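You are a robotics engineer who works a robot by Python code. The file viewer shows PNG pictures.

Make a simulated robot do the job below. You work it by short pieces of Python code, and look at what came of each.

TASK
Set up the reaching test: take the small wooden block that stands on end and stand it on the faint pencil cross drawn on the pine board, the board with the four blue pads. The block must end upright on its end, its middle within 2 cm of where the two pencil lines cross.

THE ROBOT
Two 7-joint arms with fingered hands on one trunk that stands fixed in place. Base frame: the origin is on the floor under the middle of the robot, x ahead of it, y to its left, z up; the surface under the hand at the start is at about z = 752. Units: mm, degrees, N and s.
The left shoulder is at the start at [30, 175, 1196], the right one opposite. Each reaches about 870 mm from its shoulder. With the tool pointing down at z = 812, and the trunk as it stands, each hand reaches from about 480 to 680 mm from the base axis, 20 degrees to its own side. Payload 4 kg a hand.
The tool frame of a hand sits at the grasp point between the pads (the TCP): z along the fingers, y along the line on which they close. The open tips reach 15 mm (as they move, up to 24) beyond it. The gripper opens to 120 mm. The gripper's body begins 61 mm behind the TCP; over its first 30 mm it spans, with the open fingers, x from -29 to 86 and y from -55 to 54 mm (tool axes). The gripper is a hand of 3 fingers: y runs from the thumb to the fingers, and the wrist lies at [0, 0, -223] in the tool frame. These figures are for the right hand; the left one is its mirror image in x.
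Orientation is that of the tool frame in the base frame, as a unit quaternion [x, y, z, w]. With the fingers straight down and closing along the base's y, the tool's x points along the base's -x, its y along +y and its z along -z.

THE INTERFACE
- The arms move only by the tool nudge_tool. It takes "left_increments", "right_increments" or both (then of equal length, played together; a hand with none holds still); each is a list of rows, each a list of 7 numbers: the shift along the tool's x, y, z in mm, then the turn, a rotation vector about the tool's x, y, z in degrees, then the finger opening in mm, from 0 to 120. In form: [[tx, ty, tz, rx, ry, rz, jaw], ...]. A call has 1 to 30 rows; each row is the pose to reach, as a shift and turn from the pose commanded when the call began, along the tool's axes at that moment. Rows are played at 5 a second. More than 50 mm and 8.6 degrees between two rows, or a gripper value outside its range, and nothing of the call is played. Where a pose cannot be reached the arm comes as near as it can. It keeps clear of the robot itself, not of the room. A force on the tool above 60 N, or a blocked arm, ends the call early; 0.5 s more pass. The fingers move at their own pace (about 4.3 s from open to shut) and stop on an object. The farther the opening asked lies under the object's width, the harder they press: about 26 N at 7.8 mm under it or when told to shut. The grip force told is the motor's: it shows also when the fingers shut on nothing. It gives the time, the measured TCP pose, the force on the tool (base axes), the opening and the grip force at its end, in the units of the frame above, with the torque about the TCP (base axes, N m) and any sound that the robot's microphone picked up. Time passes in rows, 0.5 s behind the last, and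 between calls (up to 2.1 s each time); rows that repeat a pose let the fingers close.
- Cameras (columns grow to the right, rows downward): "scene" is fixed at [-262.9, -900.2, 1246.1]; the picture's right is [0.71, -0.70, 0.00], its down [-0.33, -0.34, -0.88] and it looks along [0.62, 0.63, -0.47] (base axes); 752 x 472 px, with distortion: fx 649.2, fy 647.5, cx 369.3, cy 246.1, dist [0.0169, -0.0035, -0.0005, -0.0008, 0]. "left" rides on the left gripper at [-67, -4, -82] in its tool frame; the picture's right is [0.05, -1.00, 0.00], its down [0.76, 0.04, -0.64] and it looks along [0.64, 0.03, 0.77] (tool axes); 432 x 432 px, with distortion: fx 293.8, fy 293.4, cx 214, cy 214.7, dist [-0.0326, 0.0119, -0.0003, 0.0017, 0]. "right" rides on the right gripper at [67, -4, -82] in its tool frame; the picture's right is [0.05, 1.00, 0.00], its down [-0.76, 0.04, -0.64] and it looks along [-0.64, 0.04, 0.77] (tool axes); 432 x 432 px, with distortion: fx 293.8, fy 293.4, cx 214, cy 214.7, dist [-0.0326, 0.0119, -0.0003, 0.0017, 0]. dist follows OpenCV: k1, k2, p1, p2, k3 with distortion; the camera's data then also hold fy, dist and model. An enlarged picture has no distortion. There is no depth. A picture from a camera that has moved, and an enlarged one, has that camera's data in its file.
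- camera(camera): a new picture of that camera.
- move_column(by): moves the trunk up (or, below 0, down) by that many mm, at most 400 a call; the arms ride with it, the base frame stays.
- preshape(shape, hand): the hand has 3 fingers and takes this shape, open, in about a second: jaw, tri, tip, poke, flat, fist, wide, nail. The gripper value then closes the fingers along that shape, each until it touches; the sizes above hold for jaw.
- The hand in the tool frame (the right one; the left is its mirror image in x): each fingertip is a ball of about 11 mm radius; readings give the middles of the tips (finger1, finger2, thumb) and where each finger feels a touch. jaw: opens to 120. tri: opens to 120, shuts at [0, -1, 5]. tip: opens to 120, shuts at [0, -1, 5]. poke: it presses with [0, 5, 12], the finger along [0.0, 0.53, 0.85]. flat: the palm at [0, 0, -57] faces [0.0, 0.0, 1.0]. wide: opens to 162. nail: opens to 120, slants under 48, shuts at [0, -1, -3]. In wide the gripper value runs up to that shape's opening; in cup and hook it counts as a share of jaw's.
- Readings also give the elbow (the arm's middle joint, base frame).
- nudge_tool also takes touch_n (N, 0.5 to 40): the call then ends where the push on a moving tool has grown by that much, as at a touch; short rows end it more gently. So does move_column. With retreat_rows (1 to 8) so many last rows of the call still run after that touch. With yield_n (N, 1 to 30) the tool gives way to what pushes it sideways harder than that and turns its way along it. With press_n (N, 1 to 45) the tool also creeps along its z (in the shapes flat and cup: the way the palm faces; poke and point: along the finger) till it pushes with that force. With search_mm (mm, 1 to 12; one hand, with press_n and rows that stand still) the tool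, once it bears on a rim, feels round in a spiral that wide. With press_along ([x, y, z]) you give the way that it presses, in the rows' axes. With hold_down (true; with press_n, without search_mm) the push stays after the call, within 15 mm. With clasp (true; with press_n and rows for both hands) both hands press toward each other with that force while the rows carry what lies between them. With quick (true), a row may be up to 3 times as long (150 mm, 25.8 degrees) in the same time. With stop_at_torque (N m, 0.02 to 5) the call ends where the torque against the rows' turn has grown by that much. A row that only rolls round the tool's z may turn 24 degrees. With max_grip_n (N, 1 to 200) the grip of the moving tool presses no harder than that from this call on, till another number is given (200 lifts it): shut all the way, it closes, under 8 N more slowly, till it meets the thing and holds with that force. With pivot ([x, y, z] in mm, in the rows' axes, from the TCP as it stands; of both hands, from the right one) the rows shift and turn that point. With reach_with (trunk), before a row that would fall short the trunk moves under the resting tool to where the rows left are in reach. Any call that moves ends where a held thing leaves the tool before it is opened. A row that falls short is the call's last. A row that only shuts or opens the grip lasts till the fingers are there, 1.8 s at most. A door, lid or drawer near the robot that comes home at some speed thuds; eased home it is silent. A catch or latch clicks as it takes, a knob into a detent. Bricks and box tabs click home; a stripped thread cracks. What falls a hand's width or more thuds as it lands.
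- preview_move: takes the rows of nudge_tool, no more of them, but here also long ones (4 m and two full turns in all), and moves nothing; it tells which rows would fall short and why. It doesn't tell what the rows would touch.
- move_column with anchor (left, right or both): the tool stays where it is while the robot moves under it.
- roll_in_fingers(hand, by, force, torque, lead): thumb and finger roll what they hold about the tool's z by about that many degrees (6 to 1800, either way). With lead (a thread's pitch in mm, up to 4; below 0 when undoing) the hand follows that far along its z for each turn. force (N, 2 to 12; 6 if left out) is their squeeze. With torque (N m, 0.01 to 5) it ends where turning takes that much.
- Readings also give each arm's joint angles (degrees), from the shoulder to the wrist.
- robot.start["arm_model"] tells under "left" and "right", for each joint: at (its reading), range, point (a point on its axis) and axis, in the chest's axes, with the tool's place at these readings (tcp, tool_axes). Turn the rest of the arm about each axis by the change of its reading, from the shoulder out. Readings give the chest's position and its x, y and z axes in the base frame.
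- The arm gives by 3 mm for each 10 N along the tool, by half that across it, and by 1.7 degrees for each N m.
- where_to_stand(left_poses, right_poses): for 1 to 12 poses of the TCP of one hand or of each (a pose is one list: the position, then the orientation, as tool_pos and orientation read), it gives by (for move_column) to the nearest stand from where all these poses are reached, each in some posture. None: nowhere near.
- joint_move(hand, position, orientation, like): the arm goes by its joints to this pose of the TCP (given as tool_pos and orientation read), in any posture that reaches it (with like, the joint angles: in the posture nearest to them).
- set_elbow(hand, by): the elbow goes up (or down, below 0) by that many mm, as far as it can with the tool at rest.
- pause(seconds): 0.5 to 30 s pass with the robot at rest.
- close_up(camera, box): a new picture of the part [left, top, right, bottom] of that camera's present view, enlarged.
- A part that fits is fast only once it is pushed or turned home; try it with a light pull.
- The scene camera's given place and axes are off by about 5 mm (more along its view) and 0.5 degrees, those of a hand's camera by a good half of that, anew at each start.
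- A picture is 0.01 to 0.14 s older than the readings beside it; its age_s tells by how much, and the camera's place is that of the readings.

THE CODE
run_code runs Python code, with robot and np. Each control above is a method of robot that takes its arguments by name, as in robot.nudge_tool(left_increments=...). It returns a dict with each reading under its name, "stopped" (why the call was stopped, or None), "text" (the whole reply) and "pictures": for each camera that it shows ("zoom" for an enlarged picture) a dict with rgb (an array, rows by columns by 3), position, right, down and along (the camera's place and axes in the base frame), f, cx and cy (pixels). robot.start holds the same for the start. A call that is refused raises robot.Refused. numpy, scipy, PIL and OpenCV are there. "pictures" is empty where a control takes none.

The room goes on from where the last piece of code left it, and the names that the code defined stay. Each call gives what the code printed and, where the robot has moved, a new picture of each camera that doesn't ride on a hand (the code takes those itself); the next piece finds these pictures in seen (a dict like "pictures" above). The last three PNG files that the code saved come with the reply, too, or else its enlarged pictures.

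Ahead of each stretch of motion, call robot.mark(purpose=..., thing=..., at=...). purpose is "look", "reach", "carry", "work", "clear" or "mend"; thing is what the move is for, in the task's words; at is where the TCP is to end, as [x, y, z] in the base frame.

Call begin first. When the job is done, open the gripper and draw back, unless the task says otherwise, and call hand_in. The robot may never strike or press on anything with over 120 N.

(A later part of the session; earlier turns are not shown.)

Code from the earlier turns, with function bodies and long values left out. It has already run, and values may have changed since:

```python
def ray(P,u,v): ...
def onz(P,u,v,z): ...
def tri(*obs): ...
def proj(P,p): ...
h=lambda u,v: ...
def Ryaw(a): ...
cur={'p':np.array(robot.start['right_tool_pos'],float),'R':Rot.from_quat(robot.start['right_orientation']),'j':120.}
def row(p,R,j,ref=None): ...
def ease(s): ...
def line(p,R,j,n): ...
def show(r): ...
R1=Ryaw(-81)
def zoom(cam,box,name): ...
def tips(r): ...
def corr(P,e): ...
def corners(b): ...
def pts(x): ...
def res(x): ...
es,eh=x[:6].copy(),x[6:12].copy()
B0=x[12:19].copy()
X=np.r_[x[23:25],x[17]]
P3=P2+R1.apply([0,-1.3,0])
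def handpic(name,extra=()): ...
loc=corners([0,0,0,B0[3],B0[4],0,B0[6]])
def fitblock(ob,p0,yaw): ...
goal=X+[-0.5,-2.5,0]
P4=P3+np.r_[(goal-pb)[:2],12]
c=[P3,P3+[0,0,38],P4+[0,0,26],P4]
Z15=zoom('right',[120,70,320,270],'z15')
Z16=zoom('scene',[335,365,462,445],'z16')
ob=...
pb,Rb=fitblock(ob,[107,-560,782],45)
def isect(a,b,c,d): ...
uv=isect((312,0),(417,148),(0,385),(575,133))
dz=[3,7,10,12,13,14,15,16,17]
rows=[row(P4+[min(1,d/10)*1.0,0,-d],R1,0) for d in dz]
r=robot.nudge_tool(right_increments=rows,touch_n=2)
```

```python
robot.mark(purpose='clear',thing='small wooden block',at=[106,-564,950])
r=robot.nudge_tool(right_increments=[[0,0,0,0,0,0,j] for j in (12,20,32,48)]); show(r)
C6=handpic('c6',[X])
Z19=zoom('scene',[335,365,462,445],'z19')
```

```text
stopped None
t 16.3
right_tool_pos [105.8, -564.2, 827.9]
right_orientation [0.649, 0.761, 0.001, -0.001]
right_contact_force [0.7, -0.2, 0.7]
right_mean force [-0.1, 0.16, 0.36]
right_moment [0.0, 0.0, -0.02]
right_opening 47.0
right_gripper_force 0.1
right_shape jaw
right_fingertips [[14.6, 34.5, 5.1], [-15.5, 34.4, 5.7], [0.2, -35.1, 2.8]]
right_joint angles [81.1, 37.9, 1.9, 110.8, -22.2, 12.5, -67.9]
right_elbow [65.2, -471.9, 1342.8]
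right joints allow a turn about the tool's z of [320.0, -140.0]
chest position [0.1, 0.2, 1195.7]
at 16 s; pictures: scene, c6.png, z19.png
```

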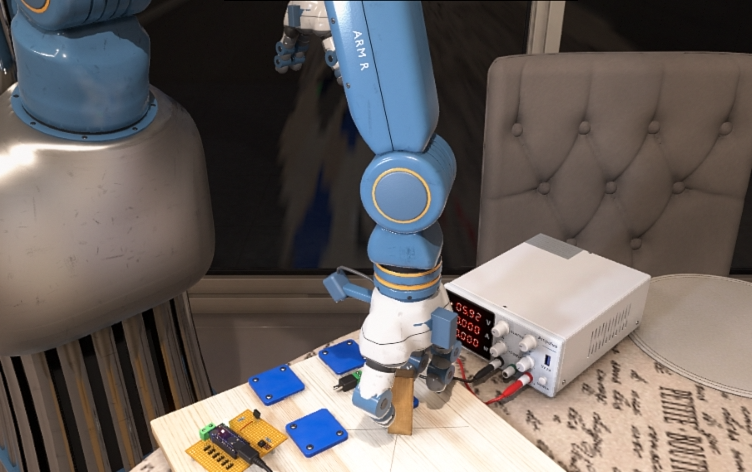

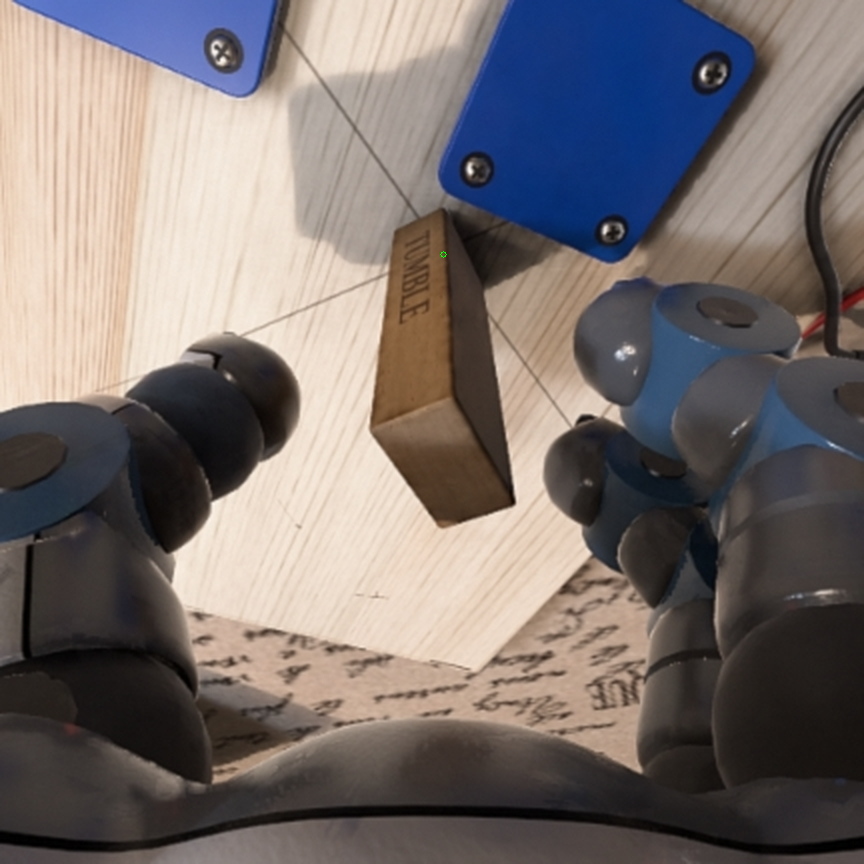

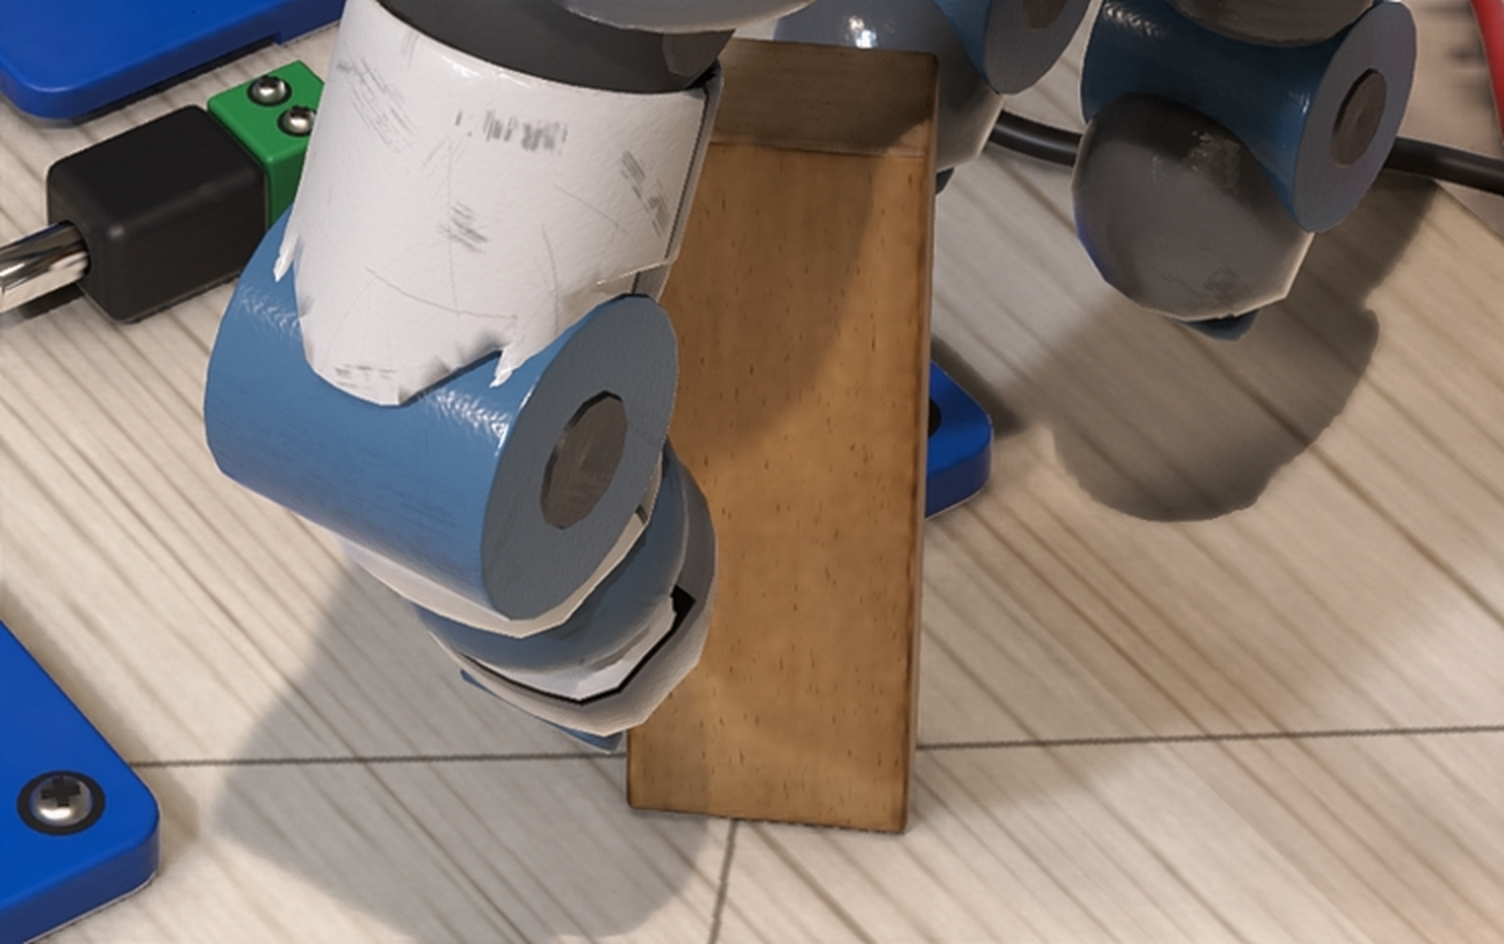

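```python
rows=[[0,0,float(-122*ease(i/10)),0,0,0,110] for i in range(1,11)]
r=robot.nudge_tool(right_increments=rows); show(r)
C7=handpic('c7',[X])
Z20=zoom('scene',[335,365,462,445],'z20')
a=onz(corr(Z19,es),*h(626,808),X[2]);d=onz(corr(Z19,es),*h(905,833),X[2])
e=(a-d)/np.linalg.norm(a-d);m=(a+d)/2+np.array([e[1],-e[0],0])*B0[3]/2
print('middle',m,'off',np.linalg.norm(m-X))
```

```text
stopped None
t 18.7
right_tool_pos [106.2, -564.8, 949.7]
right_orientation [0.649, 0.761, 0.001, -0.001]
right_contact_force [1.0, -0.4, -0.4]
right_moment [-0.03, -0.02, 0.0]
right_opening 109.7
right_gripper_force 0.1
right_shape jaw
right_fingertips [[14.8, 66.8, 4.9], [-16.5, 65.3, 4.8], [-0.6, -67.1, 3.7]]
right_joint angles [86.8, 18.6, 9.8, 116.6, -16.5, 26.4, -73.5]
right_elbow [41.3, -410.9, 1434.1]
right joints allow a turn about the tool's z of [320.0, -130.0]
chest position [0.2, 0.1, 1195.7]
middle [ 108.62 -559.79  768.86] off 2.2188688331256516
at 19 s; pictures: scene, c7.png, z20.png
```

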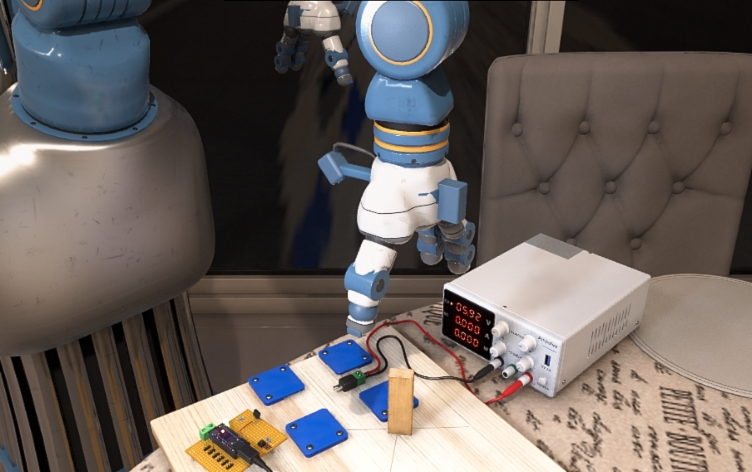

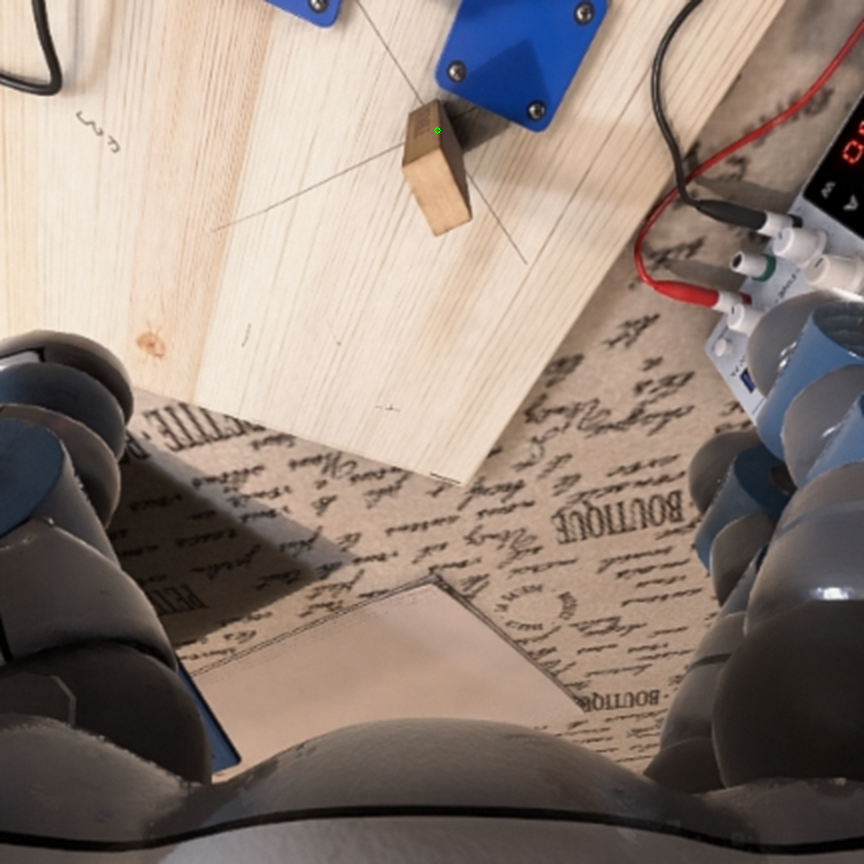

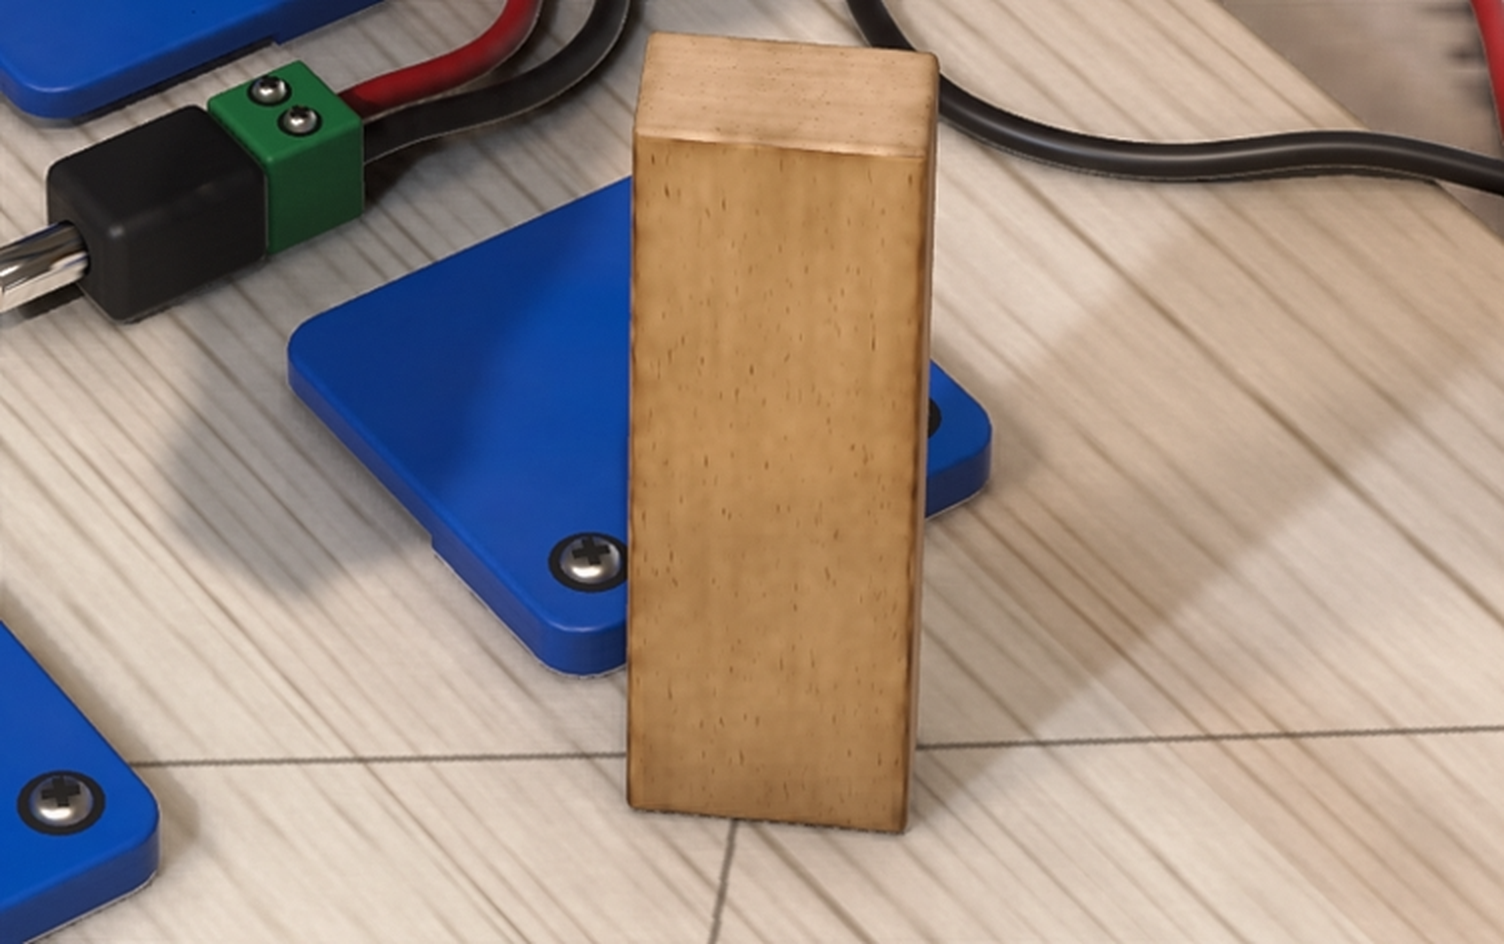

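Request:
hand_in()

```text
Handed in.
```

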